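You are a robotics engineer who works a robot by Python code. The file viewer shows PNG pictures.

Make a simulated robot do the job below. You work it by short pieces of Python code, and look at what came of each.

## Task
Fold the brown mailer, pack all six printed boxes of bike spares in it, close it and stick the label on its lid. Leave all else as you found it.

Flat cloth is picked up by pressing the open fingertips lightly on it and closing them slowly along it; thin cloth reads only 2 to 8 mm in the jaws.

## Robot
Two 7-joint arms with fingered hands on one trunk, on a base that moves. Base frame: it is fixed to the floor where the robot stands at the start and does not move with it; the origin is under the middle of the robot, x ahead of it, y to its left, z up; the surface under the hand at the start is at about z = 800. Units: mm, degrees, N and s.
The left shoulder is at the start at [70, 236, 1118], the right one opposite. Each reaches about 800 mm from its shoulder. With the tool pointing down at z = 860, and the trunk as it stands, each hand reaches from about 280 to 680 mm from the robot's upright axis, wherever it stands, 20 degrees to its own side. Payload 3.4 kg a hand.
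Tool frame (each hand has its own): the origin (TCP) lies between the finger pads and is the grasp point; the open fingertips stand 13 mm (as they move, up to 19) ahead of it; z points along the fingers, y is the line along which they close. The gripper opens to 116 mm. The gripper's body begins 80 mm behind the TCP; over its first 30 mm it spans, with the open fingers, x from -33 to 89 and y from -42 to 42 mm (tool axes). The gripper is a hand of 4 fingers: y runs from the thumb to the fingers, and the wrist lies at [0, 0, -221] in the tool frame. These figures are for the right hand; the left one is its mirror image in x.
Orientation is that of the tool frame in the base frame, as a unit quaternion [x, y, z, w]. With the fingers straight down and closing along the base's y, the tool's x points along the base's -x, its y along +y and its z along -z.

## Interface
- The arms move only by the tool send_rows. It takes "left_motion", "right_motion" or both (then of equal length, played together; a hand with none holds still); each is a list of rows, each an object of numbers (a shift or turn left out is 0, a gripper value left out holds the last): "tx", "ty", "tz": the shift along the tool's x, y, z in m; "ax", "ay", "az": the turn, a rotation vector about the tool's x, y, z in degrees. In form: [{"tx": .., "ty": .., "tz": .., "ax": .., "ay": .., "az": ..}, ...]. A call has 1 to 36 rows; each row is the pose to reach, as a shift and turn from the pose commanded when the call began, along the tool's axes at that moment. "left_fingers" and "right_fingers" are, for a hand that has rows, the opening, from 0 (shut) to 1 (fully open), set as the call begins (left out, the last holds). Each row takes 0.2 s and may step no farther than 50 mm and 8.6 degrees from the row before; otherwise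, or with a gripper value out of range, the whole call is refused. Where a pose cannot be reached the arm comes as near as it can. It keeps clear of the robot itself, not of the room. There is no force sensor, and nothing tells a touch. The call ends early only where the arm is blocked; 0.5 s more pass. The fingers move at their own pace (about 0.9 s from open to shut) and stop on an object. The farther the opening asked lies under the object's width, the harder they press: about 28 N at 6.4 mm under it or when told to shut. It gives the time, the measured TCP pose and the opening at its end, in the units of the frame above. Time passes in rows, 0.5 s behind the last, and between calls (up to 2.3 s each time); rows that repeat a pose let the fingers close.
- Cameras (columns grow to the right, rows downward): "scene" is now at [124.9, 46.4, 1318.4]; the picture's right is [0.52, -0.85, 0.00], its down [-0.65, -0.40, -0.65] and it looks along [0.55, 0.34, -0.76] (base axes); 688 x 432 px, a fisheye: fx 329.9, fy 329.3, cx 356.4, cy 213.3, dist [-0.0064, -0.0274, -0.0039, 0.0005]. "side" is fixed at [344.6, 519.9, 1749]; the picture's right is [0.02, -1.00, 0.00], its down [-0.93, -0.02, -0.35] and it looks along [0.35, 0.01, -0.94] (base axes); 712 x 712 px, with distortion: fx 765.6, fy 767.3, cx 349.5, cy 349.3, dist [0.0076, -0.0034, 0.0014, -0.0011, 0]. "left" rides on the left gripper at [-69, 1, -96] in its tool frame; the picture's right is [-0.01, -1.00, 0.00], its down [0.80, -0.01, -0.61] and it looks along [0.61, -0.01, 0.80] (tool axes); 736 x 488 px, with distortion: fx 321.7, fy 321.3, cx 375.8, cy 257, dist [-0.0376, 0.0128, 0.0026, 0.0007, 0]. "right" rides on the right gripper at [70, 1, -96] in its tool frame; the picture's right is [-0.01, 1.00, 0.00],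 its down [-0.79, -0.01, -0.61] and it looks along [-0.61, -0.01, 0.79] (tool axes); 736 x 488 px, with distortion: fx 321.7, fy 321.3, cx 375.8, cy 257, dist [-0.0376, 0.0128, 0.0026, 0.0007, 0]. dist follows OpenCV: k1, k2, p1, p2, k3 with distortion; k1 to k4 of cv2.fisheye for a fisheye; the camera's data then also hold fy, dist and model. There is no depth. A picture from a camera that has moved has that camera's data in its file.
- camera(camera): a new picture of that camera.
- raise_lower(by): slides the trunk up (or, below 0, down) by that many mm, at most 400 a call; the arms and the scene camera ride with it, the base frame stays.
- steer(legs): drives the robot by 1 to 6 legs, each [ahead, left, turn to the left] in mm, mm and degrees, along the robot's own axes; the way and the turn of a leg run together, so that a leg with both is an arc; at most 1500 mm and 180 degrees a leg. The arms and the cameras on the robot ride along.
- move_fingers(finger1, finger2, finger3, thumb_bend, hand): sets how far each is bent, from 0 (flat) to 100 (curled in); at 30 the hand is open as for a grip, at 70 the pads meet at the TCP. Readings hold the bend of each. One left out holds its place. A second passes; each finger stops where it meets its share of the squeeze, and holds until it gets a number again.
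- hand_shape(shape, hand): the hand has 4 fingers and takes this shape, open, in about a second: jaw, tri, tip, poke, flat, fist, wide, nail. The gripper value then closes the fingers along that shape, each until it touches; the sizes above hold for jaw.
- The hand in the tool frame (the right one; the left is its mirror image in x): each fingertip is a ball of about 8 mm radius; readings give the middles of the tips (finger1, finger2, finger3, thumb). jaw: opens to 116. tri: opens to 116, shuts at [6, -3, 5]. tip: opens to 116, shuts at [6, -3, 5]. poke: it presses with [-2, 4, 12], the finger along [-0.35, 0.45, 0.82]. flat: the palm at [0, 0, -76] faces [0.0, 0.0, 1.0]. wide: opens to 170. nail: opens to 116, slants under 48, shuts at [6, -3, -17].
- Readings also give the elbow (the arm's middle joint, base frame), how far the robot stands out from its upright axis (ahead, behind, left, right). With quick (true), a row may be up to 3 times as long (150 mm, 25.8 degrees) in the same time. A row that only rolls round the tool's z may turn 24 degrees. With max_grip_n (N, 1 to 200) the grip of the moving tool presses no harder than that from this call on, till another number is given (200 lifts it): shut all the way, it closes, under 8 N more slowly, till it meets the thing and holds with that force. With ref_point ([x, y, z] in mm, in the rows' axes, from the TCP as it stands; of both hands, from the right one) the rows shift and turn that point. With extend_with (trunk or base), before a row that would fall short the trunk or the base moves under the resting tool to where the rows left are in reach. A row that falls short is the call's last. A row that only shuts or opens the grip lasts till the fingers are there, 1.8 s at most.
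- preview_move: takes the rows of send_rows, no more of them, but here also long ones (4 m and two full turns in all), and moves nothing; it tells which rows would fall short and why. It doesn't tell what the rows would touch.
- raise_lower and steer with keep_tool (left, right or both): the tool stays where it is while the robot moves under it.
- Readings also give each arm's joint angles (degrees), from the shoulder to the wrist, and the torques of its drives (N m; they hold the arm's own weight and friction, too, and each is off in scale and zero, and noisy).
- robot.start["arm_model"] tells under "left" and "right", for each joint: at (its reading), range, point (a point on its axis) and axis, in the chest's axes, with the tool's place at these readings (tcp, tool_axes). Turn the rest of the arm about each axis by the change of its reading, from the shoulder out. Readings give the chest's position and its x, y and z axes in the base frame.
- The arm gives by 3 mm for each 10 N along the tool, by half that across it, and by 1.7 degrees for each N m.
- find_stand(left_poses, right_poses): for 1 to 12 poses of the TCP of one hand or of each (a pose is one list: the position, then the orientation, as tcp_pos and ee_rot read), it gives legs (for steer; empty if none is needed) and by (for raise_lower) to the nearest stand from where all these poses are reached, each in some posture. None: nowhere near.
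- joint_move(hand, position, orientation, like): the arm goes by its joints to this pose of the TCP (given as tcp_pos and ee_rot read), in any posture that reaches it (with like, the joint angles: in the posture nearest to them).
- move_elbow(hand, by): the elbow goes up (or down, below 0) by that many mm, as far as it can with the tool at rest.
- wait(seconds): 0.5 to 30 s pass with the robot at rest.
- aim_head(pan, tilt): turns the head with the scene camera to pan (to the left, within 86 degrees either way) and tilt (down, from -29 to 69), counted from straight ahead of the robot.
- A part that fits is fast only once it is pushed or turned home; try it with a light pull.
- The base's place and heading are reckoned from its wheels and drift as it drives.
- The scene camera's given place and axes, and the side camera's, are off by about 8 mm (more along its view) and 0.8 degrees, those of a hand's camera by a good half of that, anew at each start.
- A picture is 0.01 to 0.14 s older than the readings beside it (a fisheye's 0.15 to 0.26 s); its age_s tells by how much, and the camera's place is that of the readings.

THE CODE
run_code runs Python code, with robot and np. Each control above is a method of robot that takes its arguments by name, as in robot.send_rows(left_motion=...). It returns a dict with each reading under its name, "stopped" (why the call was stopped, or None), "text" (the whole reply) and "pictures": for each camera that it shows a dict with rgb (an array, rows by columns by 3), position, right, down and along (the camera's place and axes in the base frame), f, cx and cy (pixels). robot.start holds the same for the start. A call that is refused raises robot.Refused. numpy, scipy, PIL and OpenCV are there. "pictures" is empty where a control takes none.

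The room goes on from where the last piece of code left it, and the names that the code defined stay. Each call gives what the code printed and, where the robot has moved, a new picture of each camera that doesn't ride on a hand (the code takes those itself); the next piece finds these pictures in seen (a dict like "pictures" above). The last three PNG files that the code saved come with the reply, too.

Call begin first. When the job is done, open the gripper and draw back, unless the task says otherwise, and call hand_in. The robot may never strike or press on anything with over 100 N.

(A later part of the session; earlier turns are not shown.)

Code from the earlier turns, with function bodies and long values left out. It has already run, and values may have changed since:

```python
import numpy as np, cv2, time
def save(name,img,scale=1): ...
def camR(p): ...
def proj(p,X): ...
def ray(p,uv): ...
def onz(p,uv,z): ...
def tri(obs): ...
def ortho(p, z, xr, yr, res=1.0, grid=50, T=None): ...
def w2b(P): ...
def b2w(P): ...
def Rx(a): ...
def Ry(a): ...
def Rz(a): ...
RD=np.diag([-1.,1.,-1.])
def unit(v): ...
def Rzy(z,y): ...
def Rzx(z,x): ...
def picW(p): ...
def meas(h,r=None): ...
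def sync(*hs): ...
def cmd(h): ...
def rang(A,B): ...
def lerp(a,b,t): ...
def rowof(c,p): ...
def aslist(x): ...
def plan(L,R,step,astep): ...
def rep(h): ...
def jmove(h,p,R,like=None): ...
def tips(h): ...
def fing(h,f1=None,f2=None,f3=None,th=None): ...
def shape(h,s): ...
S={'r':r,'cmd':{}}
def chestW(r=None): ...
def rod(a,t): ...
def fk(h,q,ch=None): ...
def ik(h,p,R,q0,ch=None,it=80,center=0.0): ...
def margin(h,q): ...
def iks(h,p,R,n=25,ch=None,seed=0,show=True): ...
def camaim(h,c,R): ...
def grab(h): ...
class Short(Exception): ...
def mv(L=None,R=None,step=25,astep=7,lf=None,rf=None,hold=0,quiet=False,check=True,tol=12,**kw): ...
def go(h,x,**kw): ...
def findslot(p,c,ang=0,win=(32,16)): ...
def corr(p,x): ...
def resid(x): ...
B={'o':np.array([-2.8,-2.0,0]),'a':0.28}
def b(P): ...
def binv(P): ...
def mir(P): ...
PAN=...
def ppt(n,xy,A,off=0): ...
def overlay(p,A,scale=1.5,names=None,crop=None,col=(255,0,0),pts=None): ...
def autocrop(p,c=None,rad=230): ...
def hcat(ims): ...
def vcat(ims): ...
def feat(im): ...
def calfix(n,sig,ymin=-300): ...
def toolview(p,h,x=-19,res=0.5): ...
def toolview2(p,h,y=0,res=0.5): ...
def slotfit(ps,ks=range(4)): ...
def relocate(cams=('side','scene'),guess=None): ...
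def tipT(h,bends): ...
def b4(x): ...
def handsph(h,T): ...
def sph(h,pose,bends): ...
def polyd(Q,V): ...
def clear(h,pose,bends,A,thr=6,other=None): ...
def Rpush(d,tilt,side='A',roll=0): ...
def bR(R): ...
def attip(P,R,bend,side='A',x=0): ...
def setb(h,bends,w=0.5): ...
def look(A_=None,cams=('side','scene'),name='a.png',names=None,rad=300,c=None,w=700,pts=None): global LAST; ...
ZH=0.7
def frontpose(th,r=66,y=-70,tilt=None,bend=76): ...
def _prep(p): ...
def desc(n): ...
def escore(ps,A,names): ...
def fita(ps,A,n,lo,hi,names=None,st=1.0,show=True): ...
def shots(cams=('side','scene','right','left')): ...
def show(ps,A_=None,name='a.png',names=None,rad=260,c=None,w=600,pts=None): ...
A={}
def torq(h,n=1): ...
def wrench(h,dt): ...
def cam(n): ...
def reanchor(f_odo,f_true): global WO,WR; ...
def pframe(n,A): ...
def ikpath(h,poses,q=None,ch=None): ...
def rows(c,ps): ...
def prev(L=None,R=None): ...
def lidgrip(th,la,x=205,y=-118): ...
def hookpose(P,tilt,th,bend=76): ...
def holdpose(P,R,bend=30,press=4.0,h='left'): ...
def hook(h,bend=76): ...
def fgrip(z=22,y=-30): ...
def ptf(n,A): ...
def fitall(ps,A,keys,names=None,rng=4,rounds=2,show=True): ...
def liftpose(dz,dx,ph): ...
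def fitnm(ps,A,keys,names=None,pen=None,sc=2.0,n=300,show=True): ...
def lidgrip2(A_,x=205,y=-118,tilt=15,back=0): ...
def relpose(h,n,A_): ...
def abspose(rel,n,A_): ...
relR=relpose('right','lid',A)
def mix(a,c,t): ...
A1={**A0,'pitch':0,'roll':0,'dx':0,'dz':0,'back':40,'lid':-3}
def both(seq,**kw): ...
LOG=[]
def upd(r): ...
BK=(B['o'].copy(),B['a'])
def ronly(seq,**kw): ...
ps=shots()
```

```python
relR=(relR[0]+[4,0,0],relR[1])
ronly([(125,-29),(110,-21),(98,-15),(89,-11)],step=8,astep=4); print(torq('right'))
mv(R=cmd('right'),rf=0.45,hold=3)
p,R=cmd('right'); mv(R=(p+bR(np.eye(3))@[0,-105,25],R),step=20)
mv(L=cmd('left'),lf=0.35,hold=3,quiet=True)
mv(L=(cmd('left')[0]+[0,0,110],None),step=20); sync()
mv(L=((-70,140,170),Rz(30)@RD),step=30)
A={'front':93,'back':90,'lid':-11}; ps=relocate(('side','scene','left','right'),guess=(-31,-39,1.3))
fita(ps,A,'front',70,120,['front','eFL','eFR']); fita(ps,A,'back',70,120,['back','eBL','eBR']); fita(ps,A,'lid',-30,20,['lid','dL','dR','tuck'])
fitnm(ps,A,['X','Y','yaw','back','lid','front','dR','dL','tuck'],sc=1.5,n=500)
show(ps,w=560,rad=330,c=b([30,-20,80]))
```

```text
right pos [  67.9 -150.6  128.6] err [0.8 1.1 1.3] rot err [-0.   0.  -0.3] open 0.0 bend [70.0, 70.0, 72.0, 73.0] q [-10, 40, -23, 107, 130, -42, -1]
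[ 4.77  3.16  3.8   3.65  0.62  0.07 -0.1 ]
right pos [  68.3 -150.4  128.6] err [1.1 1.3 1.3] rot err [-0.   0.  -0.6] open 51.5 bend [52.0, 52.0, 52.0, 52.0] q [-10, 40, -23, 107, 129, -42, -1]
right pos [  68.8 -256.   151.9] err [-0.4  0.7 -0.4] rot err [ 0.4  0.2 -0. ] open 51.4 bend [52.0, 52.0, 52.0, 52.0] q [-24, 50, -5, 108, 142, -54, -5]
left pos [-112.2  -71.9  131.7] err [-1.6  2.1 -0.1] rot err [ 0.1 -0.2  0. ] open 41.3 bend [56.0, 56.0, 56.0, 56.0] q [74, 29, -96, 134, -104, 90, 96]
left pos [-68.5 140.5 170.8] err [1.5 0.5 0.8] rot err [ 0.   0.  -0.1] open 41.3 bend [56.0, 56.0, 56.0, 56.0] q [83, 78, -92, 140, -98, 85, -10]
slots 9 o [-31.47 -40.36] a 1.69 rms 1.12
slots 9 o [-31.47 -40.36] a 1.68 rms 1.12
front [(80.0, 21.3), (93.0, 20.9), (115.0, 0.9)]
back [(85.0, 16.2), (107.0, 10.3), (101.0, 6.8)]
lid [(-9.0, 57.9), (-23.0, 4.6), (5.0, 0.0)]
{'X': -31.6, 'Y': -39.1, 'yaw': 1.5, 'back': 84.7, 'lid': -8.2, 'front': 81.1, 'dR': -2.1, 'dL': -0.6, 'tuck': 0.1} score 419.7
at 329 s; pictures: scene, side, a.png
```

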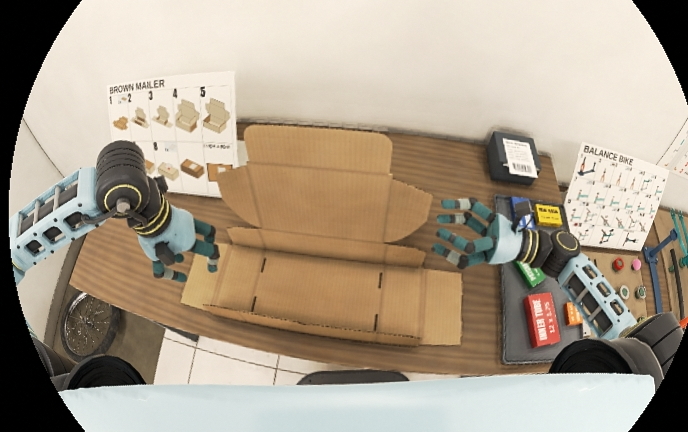

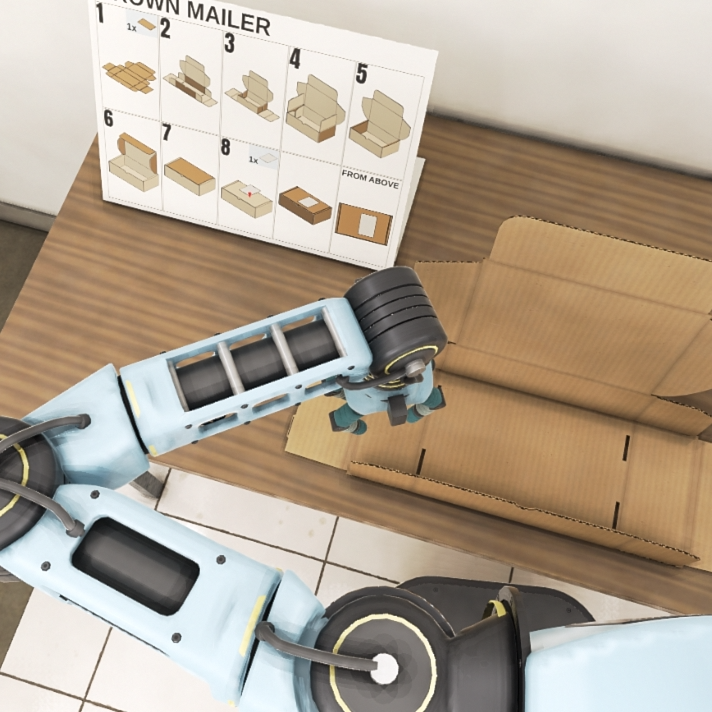

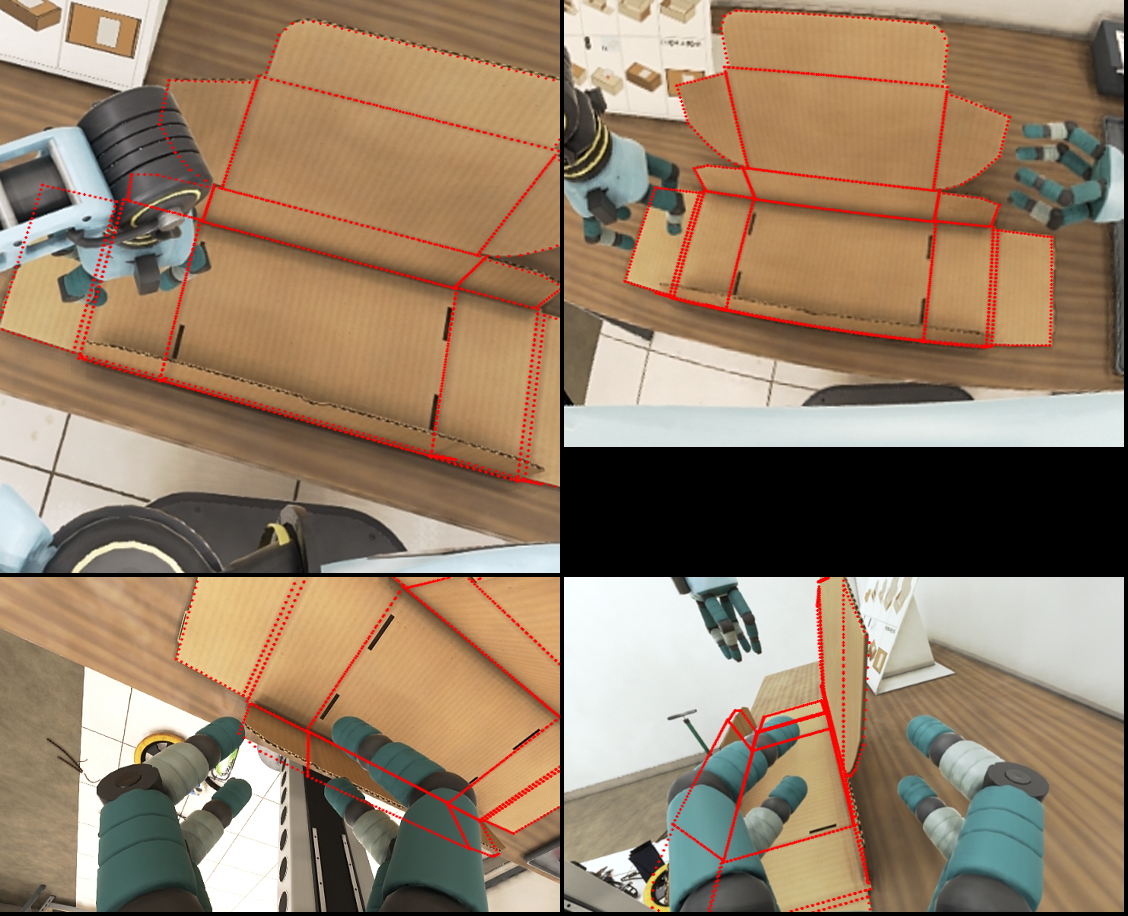

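```python
src='''
def dist(h,pose,bends,A,k):
    P,r,n=sph(h,pose,bends); R,t=ptf(k,A); d=polyd((binv(P)-t)@R,PAN[k][2])-r; i=d.argmin(); return d[i],n[i]
def touch(h,pose,bends,A,k,dirn,far=70):
    dirn=unit(dirn); s=far
    for i in range(60):
        d,n=dist(h,(pose[0]+dirn*s,pose[1]),bends,A,k)
        if d<0.15 or s<-25: break
        s-=max(d*0.9,0.1)
    return (pose[0]+dirn*s,pose[1])
def press(h,P,R,force=5.0,op=None,bend=30,above=95):
    hp=holdpose(b([P[0],P[1],0]),bR(R),bend=bend,press=force,h=h); kw={} if op is None else {h[0]+'f':op}
    go(h,(hp[0]+[0,0,above],hp[1]),step=30,quiet=True,**kw); sync(h)
    go(h,[(hp[0]+[0,0,above],hp[1]),(hp[0]+[0,0,16],hp[1])],step=25,quiet=True); t0=torq(h); go(h,hp,step=6,quiet=True)
    print(h,'presses',wrench(h,torq(h)-t0),np.round(meas(h)[0]-hp[0],1)); return hp
def up(h,dz=100,**kw): go(h,(cmd(h)[0]+[0,0,dz],None),step=kw.pop('step',25),quiet=True,**kw); sync(h)
'''
open('lib10.py','w').write(src); exec(src)
A['front']=93
holdL=press('left',(-10,45),RD,op=1.0,force=5.5)
print(clear('left',holdL,None,A,thr=10))
mv(R=((0,-230,190),Rpush((0,1),25,'A')),step=30,rf=0,quiet=True)
sol=iks('right',(-20,-200,170),Rz(90)@RD,n=10)
```

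```text
left presses [  0.7   -0.28 -15.1 ] [ 0.7 -1.9  3.6]
['floor:t2 -6', 'sL:t0 7', 'table:t2 -3']
Traceback (most recent call last):
  File "code48", line 23, in <module>
    mv(R=((0,-230,190),Rpush((0,1),25,'A')),step=30,rf=0,quiet=True)
    ~~^^^^^^^^^^^^^^^^^^^^^^^^^^^^^^^^^^^^^^^^^^^^^^^^^^^^^^^^^^^^^^
Short: of 14 rows: right hand would fall short: row 8, 9, 10, 11, 12, 13, 14 (row 8: joint 4 at its end (1 is at the shoulder); short by 3.0 mm and 3.0 degrees; another posture of the arm reaches the last pose; with extend_with the robot looks for a place from which the rows are in reach)
right fingertips at the last pose, as now bent (base frame): [[555.0, 82.0, 971.0], [518.0, 92.0, 971.0], [535.0, 152.0, 1000.0], [571.0, 141.0, 1000.0]]
at 333 s; pictures: scene, side
```

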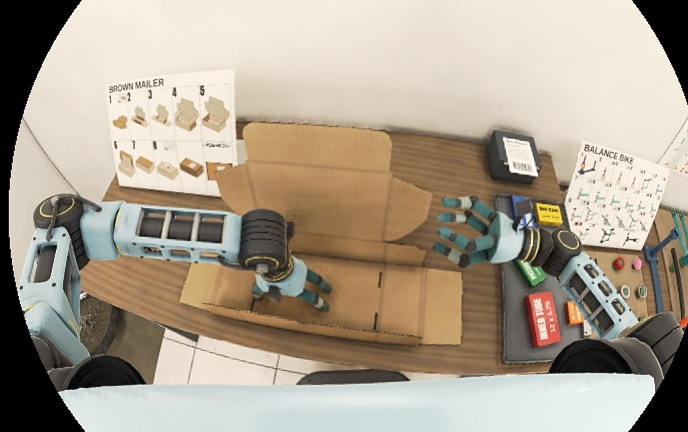

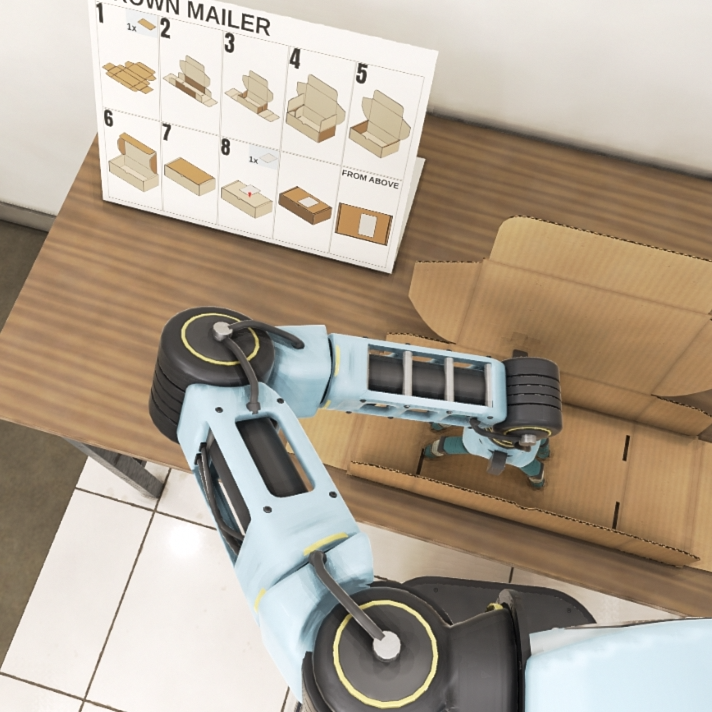

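```python
up('left',140); mv(L=((-40,100,170),RD),step=30,quiet=True)
mv(R=((70,-290,190),cmd('right')[1]),step=30,quiet=True)
upd(robot.raise_lower(by=30)); upd(robot.steer(legs=[[-60,24,0],[0,0,-5]])); upd(robot.aim_head(pan=6,tilt=54)); sync()
print(S['r']['robot x, y, heading'],chestW()[0],meas('left')[0],meas('right')[0])
tg=((-40,-290,200),Rz(90)@RD)
q,e,a,_=ik('right',np.array(tg[0],float),tg[1],[95,50,-100,120,-90,80,80]); print(q,e,a)
jmove('right',*tg,like=q)
ps=shots(); f_o=slotfit(ps[2:]); f_s=slotfit(ps[1:2]); f_t=slotfit(ps[:1])
```

```text
[172.6, 298.6, -9.4] [-401.13 -152.13  455.9 ] [-81.66  86.42 199.6 ] [  -5.53 -312.34  220.9 ]
[  95.47   58.77 -102.94  132.71  -93.53   82.12   80.18] 2.993045684077366e-05 3.97718439052044e-06
right pos [ -39.1 -289.   198. ] err [ 0.9  1.  -2. ] rot err [-0.2  0.1 -0.2] open 51.5 bend [52.0, 52.0, 52.0, 52.0] q [89, 60, -98, 133, -96, 84, 80]
slots 4 o [-31.12 -39.1 ] a 1.83 rms 0.49
slots 2 o [-31.31 -39.61] a 1.46 rms 0.10
slots 3 o [-31.64 -41.02] a 1.74 rms 0.46
at 347 s; pictures: scene, side
```

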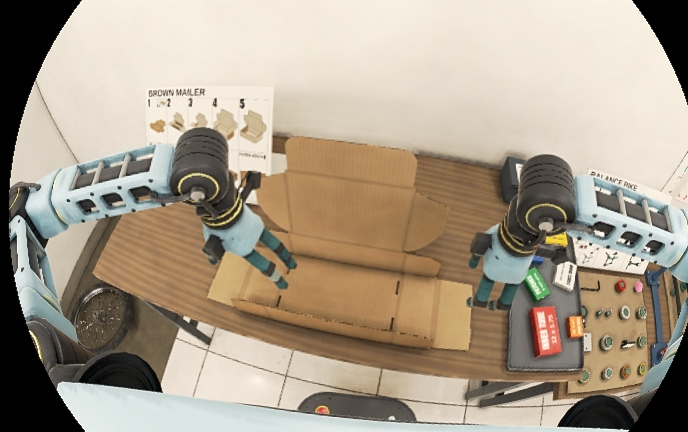

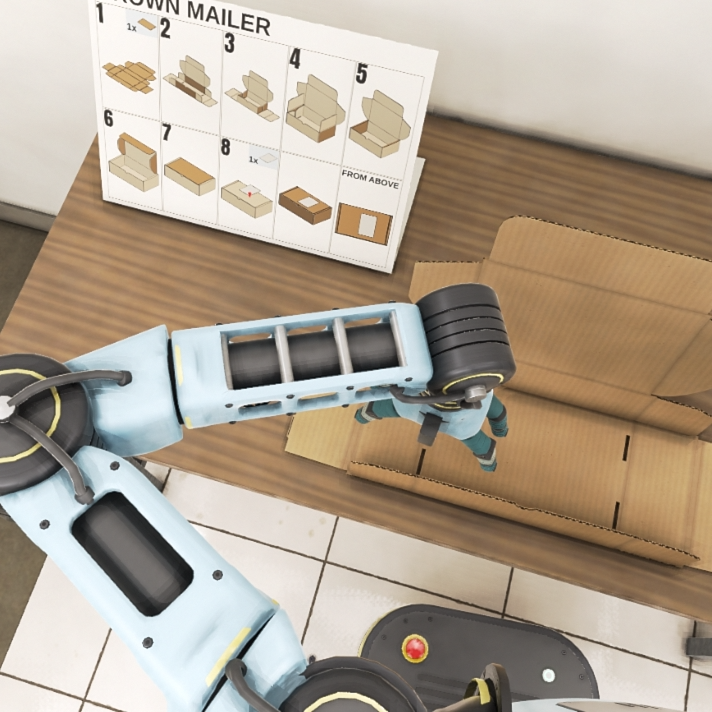

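```python
B['o'],B['a']=np.array([-31.2,-39.3,0]),1.7
holdL=press('left',(-5,52),RD,op=1.0,force=5.5)
Rr=bR(Rz(180)@RD)
def pull(th,r=60,y=-88):
    t=np.radians(th); P=b([-81.5-r*np.cos(t),y,ZH+r*np.sin(t)+5]); n=bR(np.eye(3))@[1,0,0]
    return touch('right',(P,Rr),70,{**A,'front':th},'front',n)
p0=pull(93); p0=(p0[0]+[12,0,0],Rr)
print(clear('right',p0,70,A,thr=10,other=(holdL,None)))
mv(R=[(p0[0]+[0,-40,100],Rr),(p0[0]+[0,0,60],Rr)],rf=0,step=25,quiet=True); sync('right'); mv(R=p0,step=20,quiet=True)
def mfront(lo=84,hi=100):
    ps=shots(); fita(ps,A,'front',lo,hi,['front','eFL','eFR'],st=0.5); return ps
mfront()
for th in (70,60,52):
    mv(R=[pull(t) for t in np.linspace(90,th,4)],step=8,hold=2,quiet=True)
    ps=shots(); a_={}; fita(ps,a_,'front',th-8,th+8,['front','eFL','eFR'])
    mv(R=[pull(t) for t in np.linspace(th,90,4)]+[p0],step=10,hold=1,quiet=True)
    ps=mfront()
    if A['front']<90: break
show(ps,w=500,names=['floor','front','eFL','eFR'])
```

```text
left presses [ -0.66  -0.5  -12.26] [-0.8 -1.9  4.8]
[]
front [(92.5, 25.5), (90.5, 25.1), (84.0, 0.0)]
front [(75.0, 12.3), (64.0, -3.4)]
front [(84.0, 14.8), (92.5, 0.1), (100.0, -2.5)]
at 361 s; pictures: scene, side, a.png
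```

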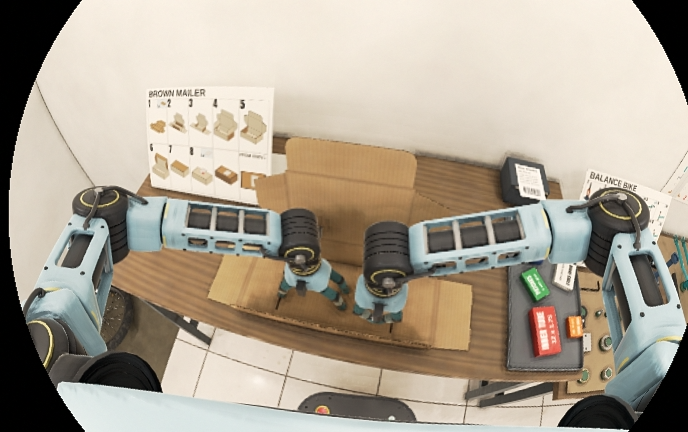

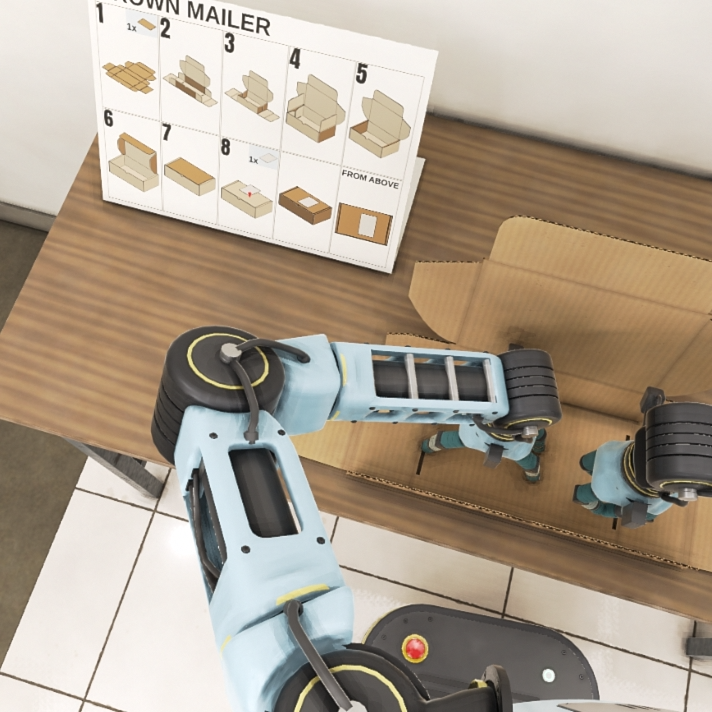

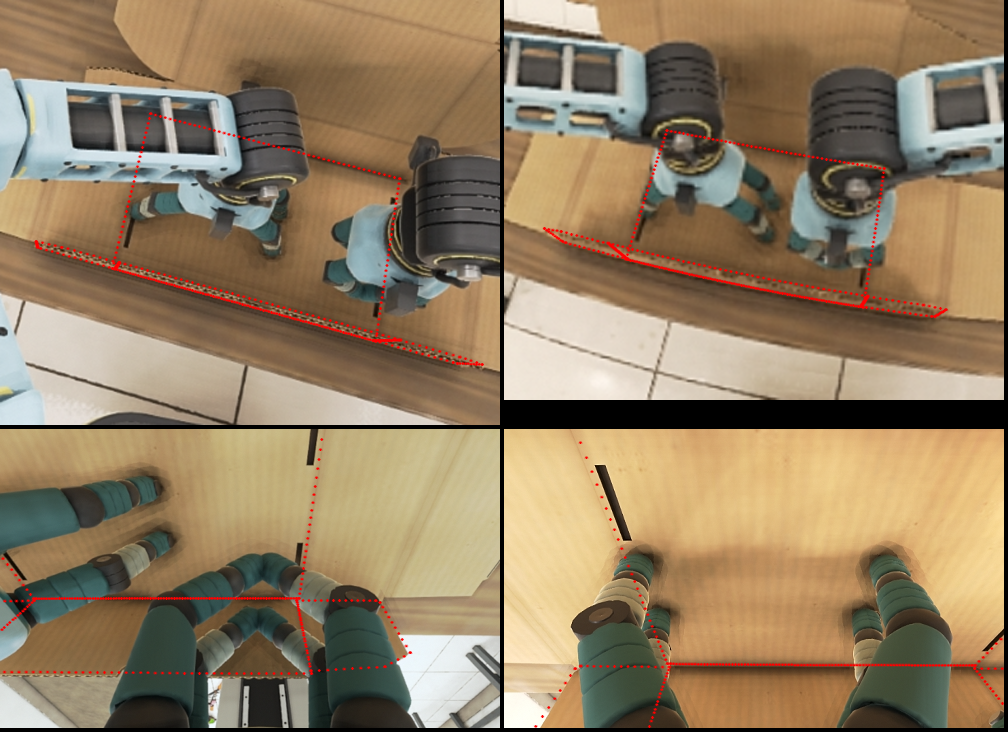

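```python
up('right',90); up('left',12)
ps=relocate(('side','scene','left','right')); fita(ps,A,'front',72,90,['front','eFL','eFR'],st=0.5)
holdL=press('left',(2,50),Ry(-10)@RD,force=6,above=25)
print(clear('left',holdL,None,{**A,'front':134},thr=10))
mv(R=((-120,-130,150),Rz(100)@RD),step=30,quiet=True); hook('right'); sync('right')
Y0=-70
print(clear('right',frontpose(132,60,Y0),(76,0),{**A,'front':132},thr=10,other=(holdL,None)))
mv(R=[(frontpose(70,62,Y0)[0]+[0,0,50],frontpose(70,62,Y0)[1])]+[frontpose(t,r_,Y0) for t,r_ in ((70,62),(85,61),(100,60),(115,60),(124,60),(129,60))],step=10,hold=2)
ps=shots(); fitnm(ps,A,['X','Y','yaw'],names=['floor','back','lid','tuck','dL','dR','iR','iL','sR','sL'],sc=1); fita(ps,A,'front',115,145,['front','eFL','eFR'],st=0.5)
show(ps,w=500,names=['floor','front','eFL','eFR'])
```

```text
slots 2 o [-29.26 -40.26] a 0.00 rms 0.62
slots found 1 [[ -72.99 -162.42]]
front [(76.5, 8.8), (78.5, 8.3)]
left presses [-0.83 -0.22 -9.55] [-2.  -0.   4.9]
['floor:t2 -6', 'front:p2 10', 'lid:cam 6', 'sL:t1 1', 'table:t2 -3']
[76.0, 76.0, 2.0, 8.0] [[18.8, -1.3, -1.7], [-18.7, -0.6, -2.1], [-19.1, -91.5, -10.9], [18.6, -90.7, -11.0]]
['front:t0 0']
right pos [ -83.5 -109.9   53.1] err [-2.1  0.4  1.3] rot err [ 0.3  0.5 -0.2] open 74.6 bend [76.0, 76.0, 2.0, 8.0] q [70, 17, -106, 105, -115, 75, 101]
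{'X': -30.6, 'Y': -37.7, 'yaw': 1.2} score 180.7
front [(126.5, 19.0), (128.5, 18.0), (141.0, 2.6)]
at 379 s; pictures: scene, side, a.png
```

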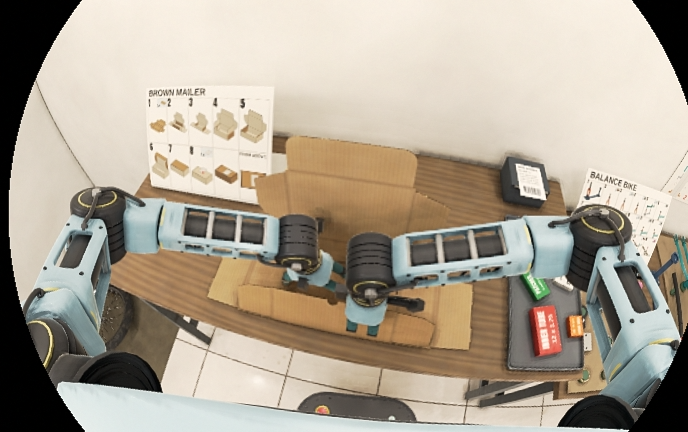

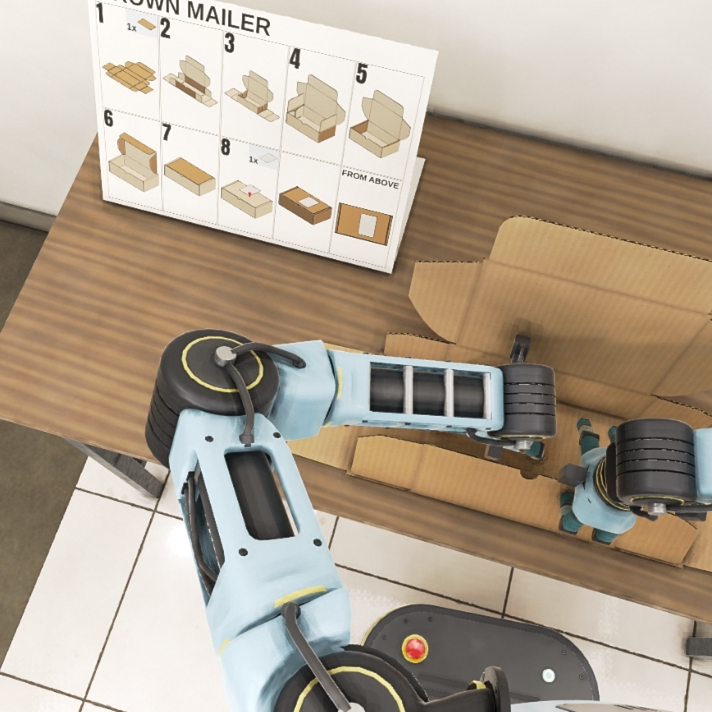

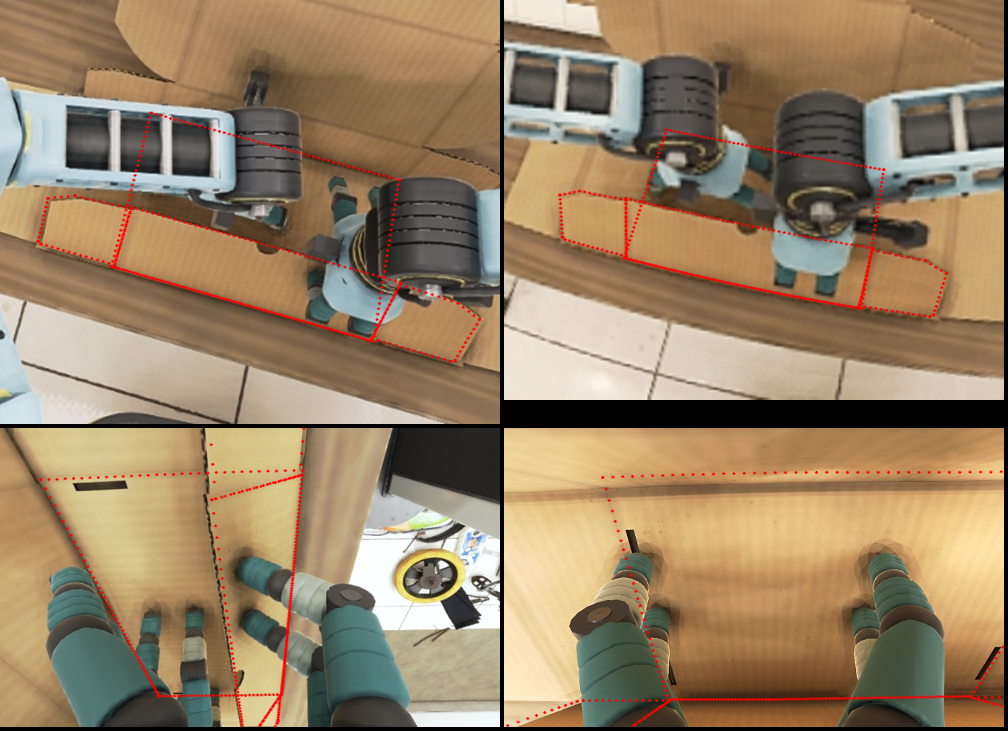

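```python
Bk=(B['o'].copy(),B['a']); B['o'],B['a']=np.array([-29.26,-40.26,0]),0.0
mv(R=frontpose(133,60,Y0),step=4,hold=2)
mv(R=[frontpose(t,r_,Y0) for t,r_ in ((120,60),(100,60),(85,61),(72,62))],step=10,quiet=True); up('right',90)
B['o'],B['a']=Bk
up('left',130)
mv(R=((-100,-260,150),Rz(90)@RD),L=((-50,120,170),Rz(90)@RD),step=30,rf=1,quiet=True)
ps=relocate(('side','scene','left','right')); A['front']=89
fitnm(ps,A,['X','Y','yaw','back','lid'],sc=1); fita(ps,A,'front',80,100,['front','eFL','eFR'],st=0.5)
show(ps,w=600)
```

```text
right pos [ -79.6 -108.9   50.8] err [-1.8  1.3  1.2] rot err [ 0.3  0.5 -0. ] open 74.5 bend [76.0, 76.0, 2.0, 8.0] q [69, 17, -106, 104, -115, 75, 100]
slots 11 o [-31.56 -39.56] a 1.65 rms 1.62
slots 11 o [-31.55 -39.56] a 1.65 rms 1.62
{'X': -31.5, 'Y': -39.7, 'yaw': 1.7, 'back': 84.8, 'lid': -8.3} score 428.4
front [(97.0, 26.3), (80.0, 12.1)]
at 389 s; pictures: scene, side, a.png
```

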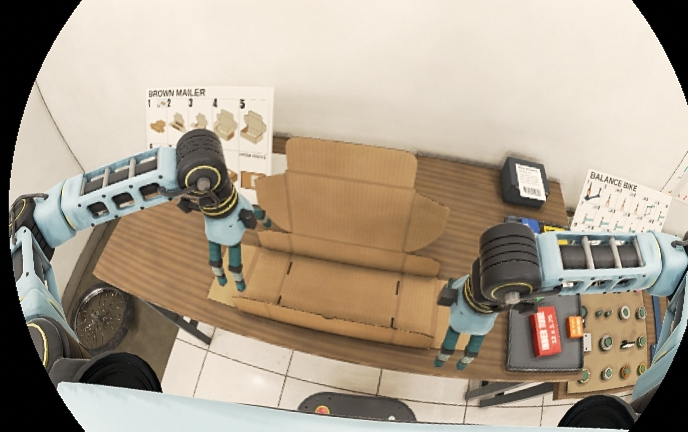

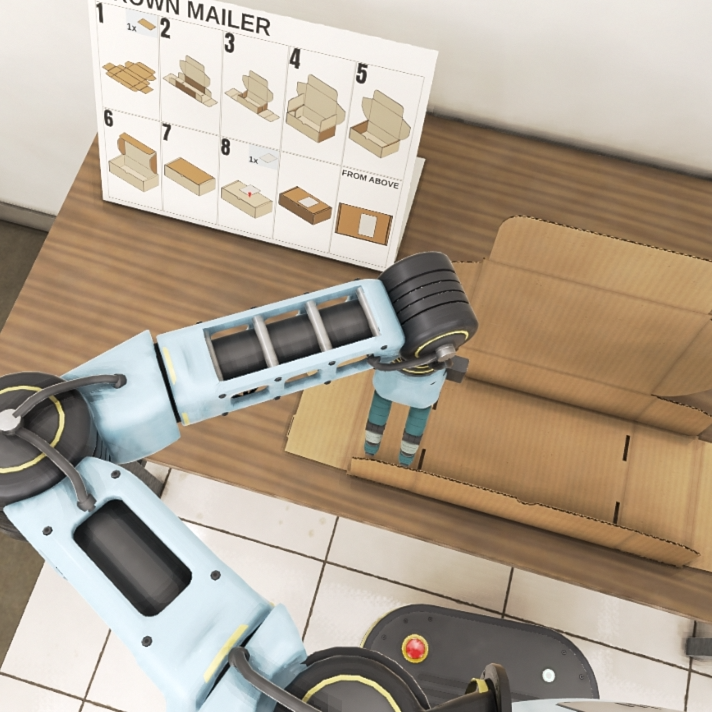

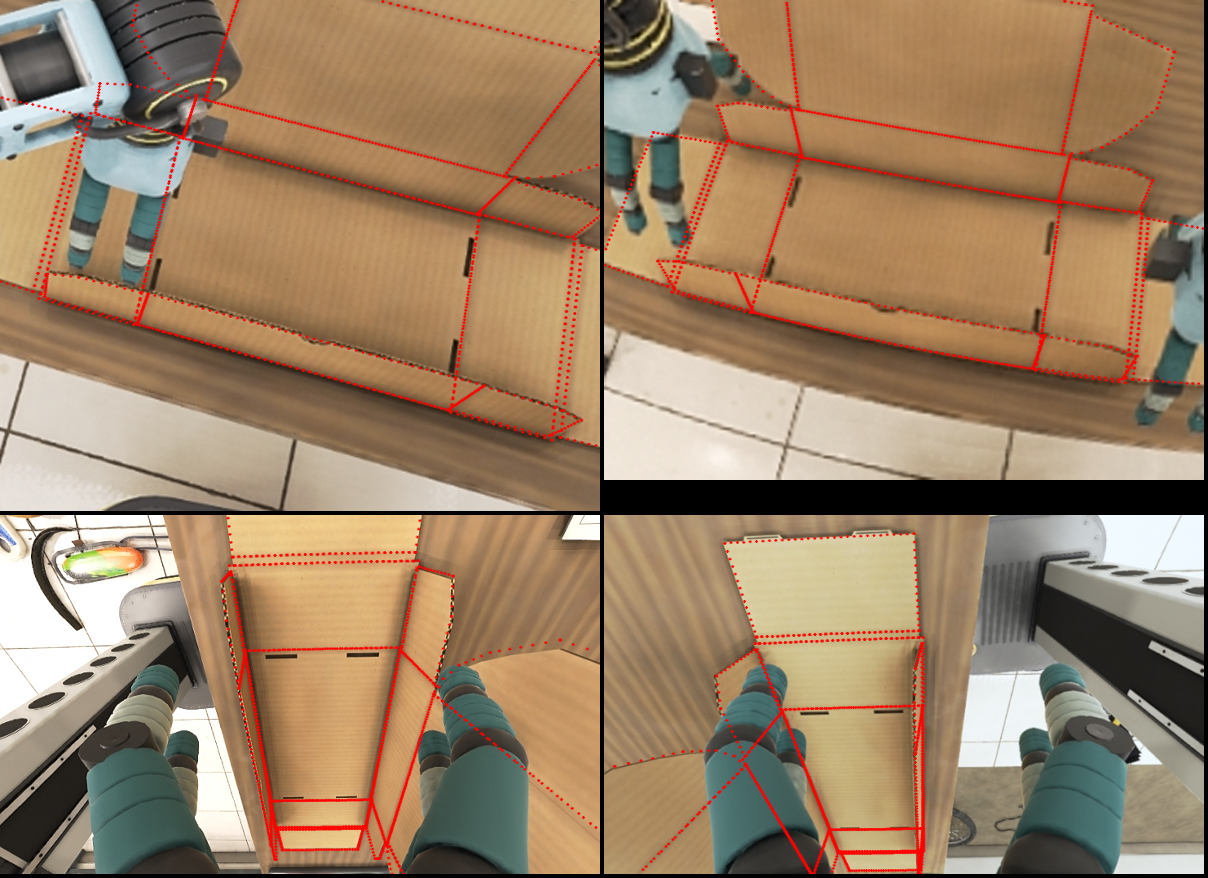

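```python
B['o'],B['a']=np.array([-31.4,-39.5,0]),1.7
mv(L=((-40,60,150),RD),step=30,quiet=True)
holdL=press('left',(-5,52),RD,op=1.0,force=5.0)
Rr=bR(Rz(180)@RD)
p0=pull(97); p0=(p0[0]+[8,0,0],Rr)
mv(R=[(p0[0]+[-10,-60,100],bR(Rz(135)@RD)),(p0[0]+[0,0,60],Rr)],rf=0,step=25,quiet=True); sync('right'); mv(R=p0,step=20,quiet=True)
def mfront(lo=82,hi=100):
    ps=shots(); fita(ps,A,'front',lo,hi,['front','eFL','eFR'],st=0.5); return ps
mfront()
for th in (86,83,80,77,74):
    mv(R=[pull(t) for t in np.linspace(95,th,3)],step=6,hold=1,quiet=True)
    mv(R=[pull(t) for t in np.linspace(th,95,3)]+[p0],step=10,hold=1,quiet=True)
    print(th,end=' '); ps=mfront()
    if A['front']<90.5: break
show(ps,w=500,names=['floor','front','eFL','eFR'])
```

```text
left presses [  0.72   0.23 -10.3 ] [ 0.1 -0.5  5.2]
front [(97.0, 27.9), (82.0, 10.2)]
86 front [(86.5, 20.4), (82.0, 4.9), (95.5, -11.0)]
at 404 s; pictures: scene, side, a.png
```

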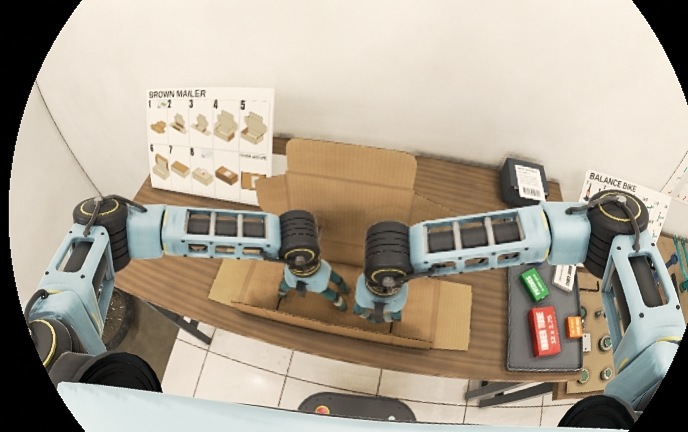

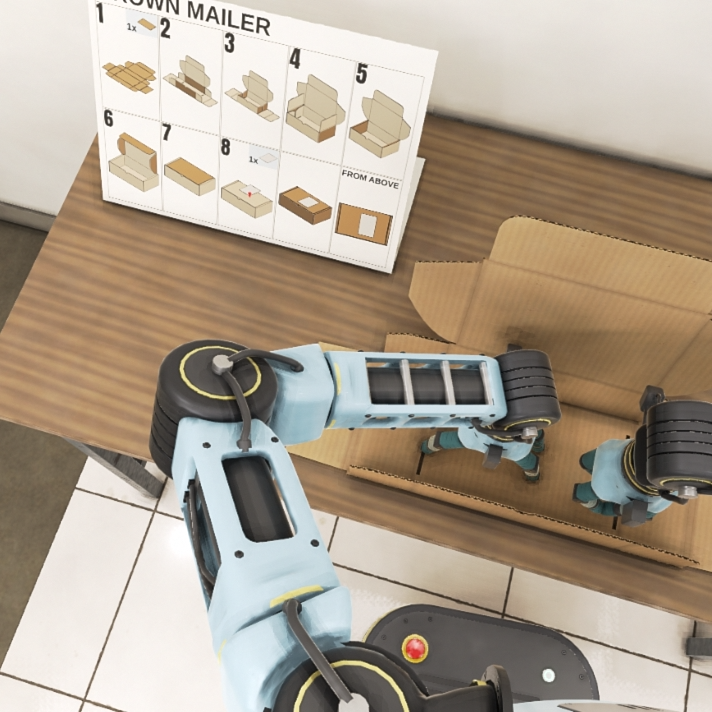

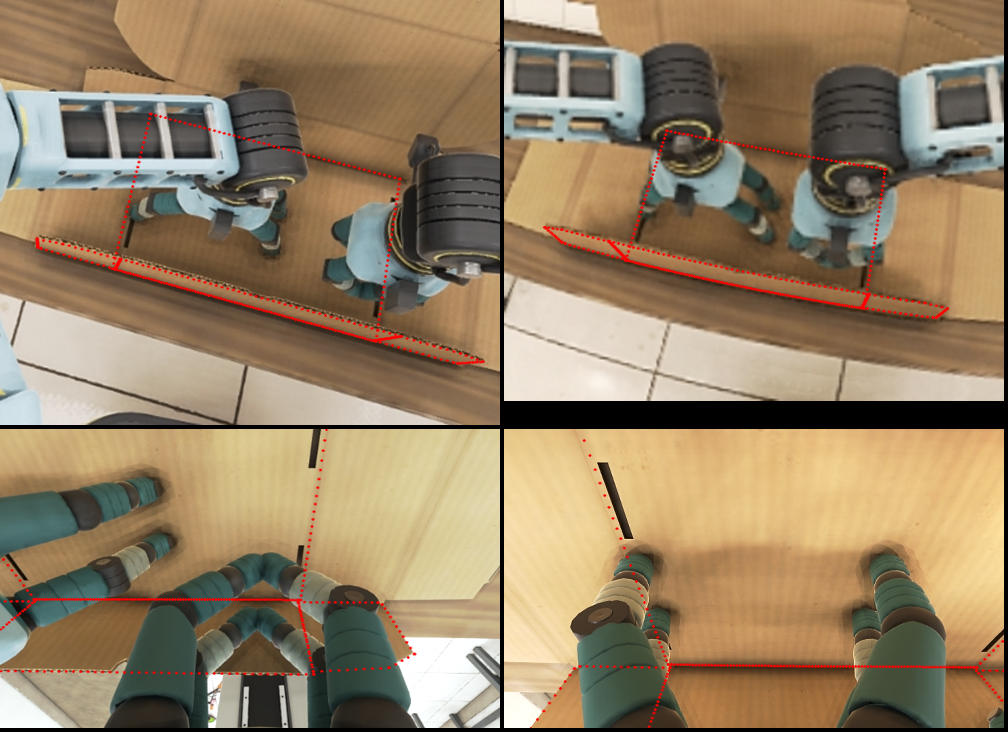

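```python
up('right',100)
def earpose(h,n,ph,A_,r=52,z=48,tilt=50,bend=70):
    sg=1 if n[-1]=='L' else -1; fx=-1 if n[1]=='F' else 1
    R=bR(Rx(-sg*tilt)@Rz(90)@RD); A2={**A_,n:ph}
    P=ppt(n,(fx*(81.5+z),sg*(125+r)),A2)[0]; nin=pframe(n,A2)[:,2]; nin=unit([nin[0],nin[1],0])
    T=tipT(h,b4(bend))@R.T; top=T[T[:,2]>T[:,2].mean()].mean(0)
    return touch(h,(P-top,R),bend,A2,n,-nin,far=75)
PH=[0,10,20,35,50,65,80,95,110,124,137]
for n in ('eFR','eBR'):
    A_={**A,'front':90,'back':88}
    if n=='eBR': A_['eFR']=94
    pp=[earpose('right',n,ph,A_) for ph in PH]
    for ph,p in zip(PH,pp): print(n,ph,binv(p[0]),clear('right',p,70,{**A_,n:ph},thr=8,other=(holdL,None)),clear('left',holdL,None,{**A_,n:ph})[1:-1])
    ikpath('right',pp[::5])
```

```text
eFR 0 [-121.61 -193.04   37.36] ['eFR:d2 0'] ['lid:cam 2', 'sL:t0 1']
eFR 10 [-105.87 -198.14   37.36] ['eFR:d2 0'] ['lid:cam 2', 'sL:t0 1']
eFR 20 [ -89.93 -199.45   37.36] ['eFR:d2 0'] ['lid:cam 2', 'sL:t0 1']
eFR 35 [ -68.14 -195.17   37.36] ['eFR:d2 0'] ['lid:cam 2', 'sL:t0 1']
eFR 50 [ -51.18 -185.8    37.36] ['eFR:t2 0'] ['lid:cam 2', 'sL:t0 1']
eFR 65 [ -39.85 -174.77   37.36] ['eFR:t2 0'] ['lid:cam 2', 'sL:t0 1']
eFR 80 [ -32.18 -160.81   37.36] ['eFR:t2 0'] ['lid:cam 2', 'sL:t0 1']
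eFR 95 [ -28.81 -146.66   37.36] ['eFR:t1 0'] ['lid:cam 2', 'sL:t0 1']
eFR 110 [ -28.43 -134.82   37.36] ['eFR:t1 0'] ['lid:cam 2', 'sL:t0 1']
eFR 124 [ -30.5  -123.66   37.36] ['front:p1 7', 'eFR:t1 0'] ['lid:cam 2', 'sL:t0 1']
eFR 137 [ -32.54 -115.6    37.36] ['front:p1 2', 'eFR:p1 0'] ['lid:cam 2', 'sL:t0 1']
   q [36, 72, -98, 121, -73, 14, 9] m 23 err 0.0 0.0 elbow [-218. -623.  379.] wrist [-142. -406.  180.]
   q [33, 63, -81, 109, -73, 26, 14] m 35 err 0.0 0.0 elbow [-198. -600.  347.] wrist [ -61. -385.  180.]
   q [33, 53, -80, 107, -90, 27, 32] m 37 err 0.0 0.0 elbow [-179. -568.  316.] wrist [ -55. -326.  180.]
eBR 0 [ 123.77 -193.04   37.33] ['eBR:d1 0'] ['lid:cam 2', 'sL:t0 1']
eBR 10 [ 108.04 -198.23   37.64] ['eBR:d1 0'] ['lid:cam 2', 'sL:t0 1']
eBR 20 [  92.05 -199.61   37.95] ['eBR:d1 0'] ['lid:cam 2', 'sL:t0 1']
eBR 35 [  70.12 -195.38   38.37] ['eBR:d1 0'] ['lid:cam 2', 'sL:t0 1']
eBR 50 [  52.87 -185.81   38.72] ['eBR:t1 0'] ['lid:cam 2', 'sL:t0 1']
eBR 65 [  41.55 -174.77   38.97] ['eBR:t1 0'] ['lid:cam 2', 'sL:t0 1']
eBR 80 [  33.89 -160.81   39.12] ['eBR:t1 0'] ['lid:cam 2', 'sL:t0 1']
eBR 95 [  30.52 -146.66   39.14] ['eBR:t2 0'] ['lid:cam 2', 'sL:t0 1']
eBR 110 [  30.14 -134.82   39.04] ['eBR:t2 0'] ['lid:cam 2', 'sL:t0 1']
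eBR 124 [  32.21 -123.66   38.83] ['back:p2 8', 'eFR:d1 3', 'eBR:t2 0'] ['lid:cam 2', 'sL:t0 1']
eBR 137 [  34.7  -115.17   38.57] ['back:p2 2', 'lid:p2 6', 'eFR:d1 2', 'eBR:p2 0', 'dR:p2 5'] ['lid:cam 2', 'sL:t0 1']
   q [49, 44, -81, 71, -53, 47, -3] m 66 err 0.0 0.0 elbow [-125. -532.  331.] wrist [ 103. -398.  180.]
   q [40, 54, -79, 94, -64, 36, 8] m 50 err 0.0 0.0 elbow [-164. -571.  334.] wrist [  20. -382.  181.]
   q [40, 47, -79, 94, -76, 33, 21] m 50 err 0.0 0.0 elbow [-151. -543.  314.] wrist [  12. -323.  181.]
at 406 s; pictures: scene, side
```

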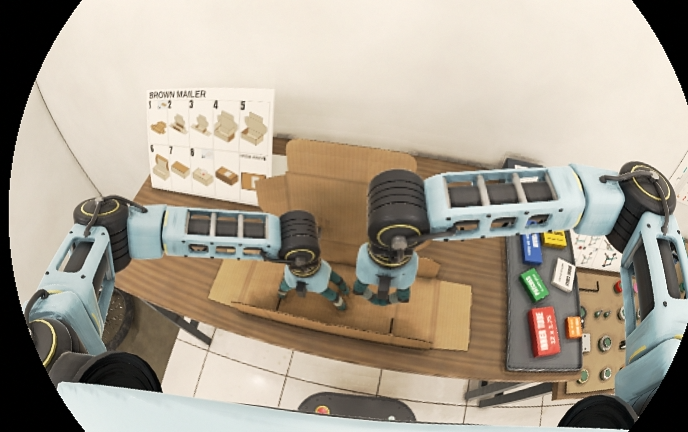

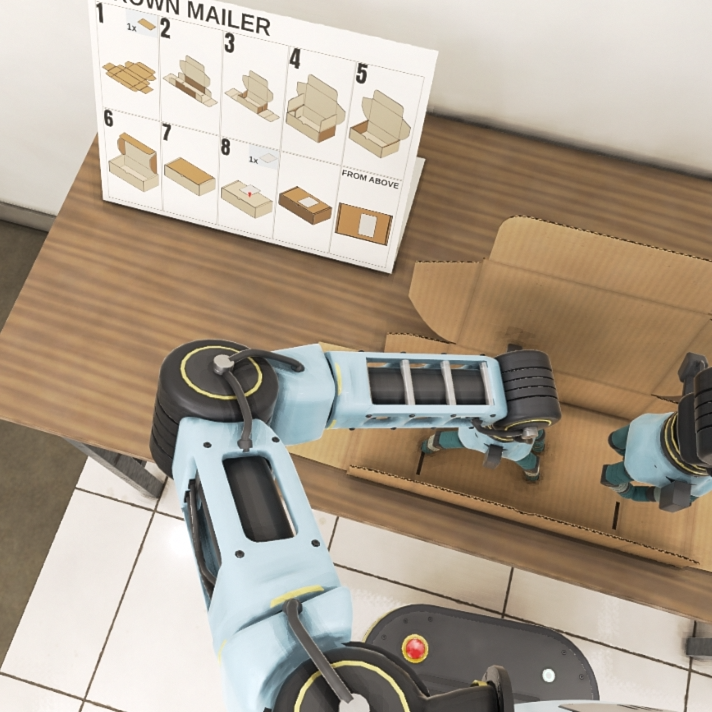

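```python
up('left',12); holdL=press('left',(-17,50),RD,force=5.5,above=20)
def earpath(h,n,A_,end=137):
    PH=[0,10,20,35,50,65,80,95,110,124,end]
    return PH,[earpose(h,n,ph,A_,r=np.interp(ph,[0,60,125],[50,55,61]),z=46,tilt=55) for ph in PH]
n='eFR'; A_={**A,'front':89}
PH,pp=earpath('right',n,A_); print(clear('right',pp[-1],70,{**A_,n:137},thr=8))
s0=(pp[0][0]+[-10,0,0],pp[0][1])
mv(R=[((-70,-220,160),bR(Rz(135)@RD)),(s0[0]+[0,-10,90],s0[1])],step=30,quiet=True); sync('right')
mv(R=[s0]+pp[:7],step=8)
ps=shots(); A[n]=80; fitnm(ps,A,['X','Y','yaw','front',n],sc=1.5); show(ps[1:],name='b.png',w=450,names=['floor','front','eFL','eFR'])
mv(R=pp[7:],step=6,hold=2)
ps=shots(); A[n]=134; fitnm(ps,A,['X','Y','yaw','front',n],sc=1.5); show(ps,w=500,names=['floor','front','eFL','eFR'])
```

```text
left presses [  0.69  -0.12 -12.26] [ 0.3 -0.1  6.4]
['floor:t3 6', 'front:p1 6', 'eFR:p1 0']
right pos [ -55.  -203.8   36.8] err [-0.2 -2.9  1.8] rot err [ 0.5 -0.6 -1. ] open 0.1 bend [70.0, 72.0, 72.0, 72.0] q [50, 60, -103, 105, -37, 19, -16]
{'X': -27.9, 'Y': -45.2, 'yaw': 2.3, 'front': 87.2, 'eFR': 80.4} score 99.9
right pos [ -55.6 -151.2   35.5] err [ 1.  -4.   0.8] rot err [ 0.7 -0.7 -1.3] open 0.1 bend [70.0, 72.0, 72.0, 72.0] q [54, 52, -108, 104, -40, 12, -8]
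{'X': -26.9, 'Y': -45.2, 'yaw': 2.1, 'front': 86.2, 'eFR': 135.0} score 79.0
at 424 s; pictures: scene, side, b.png, a.png
```

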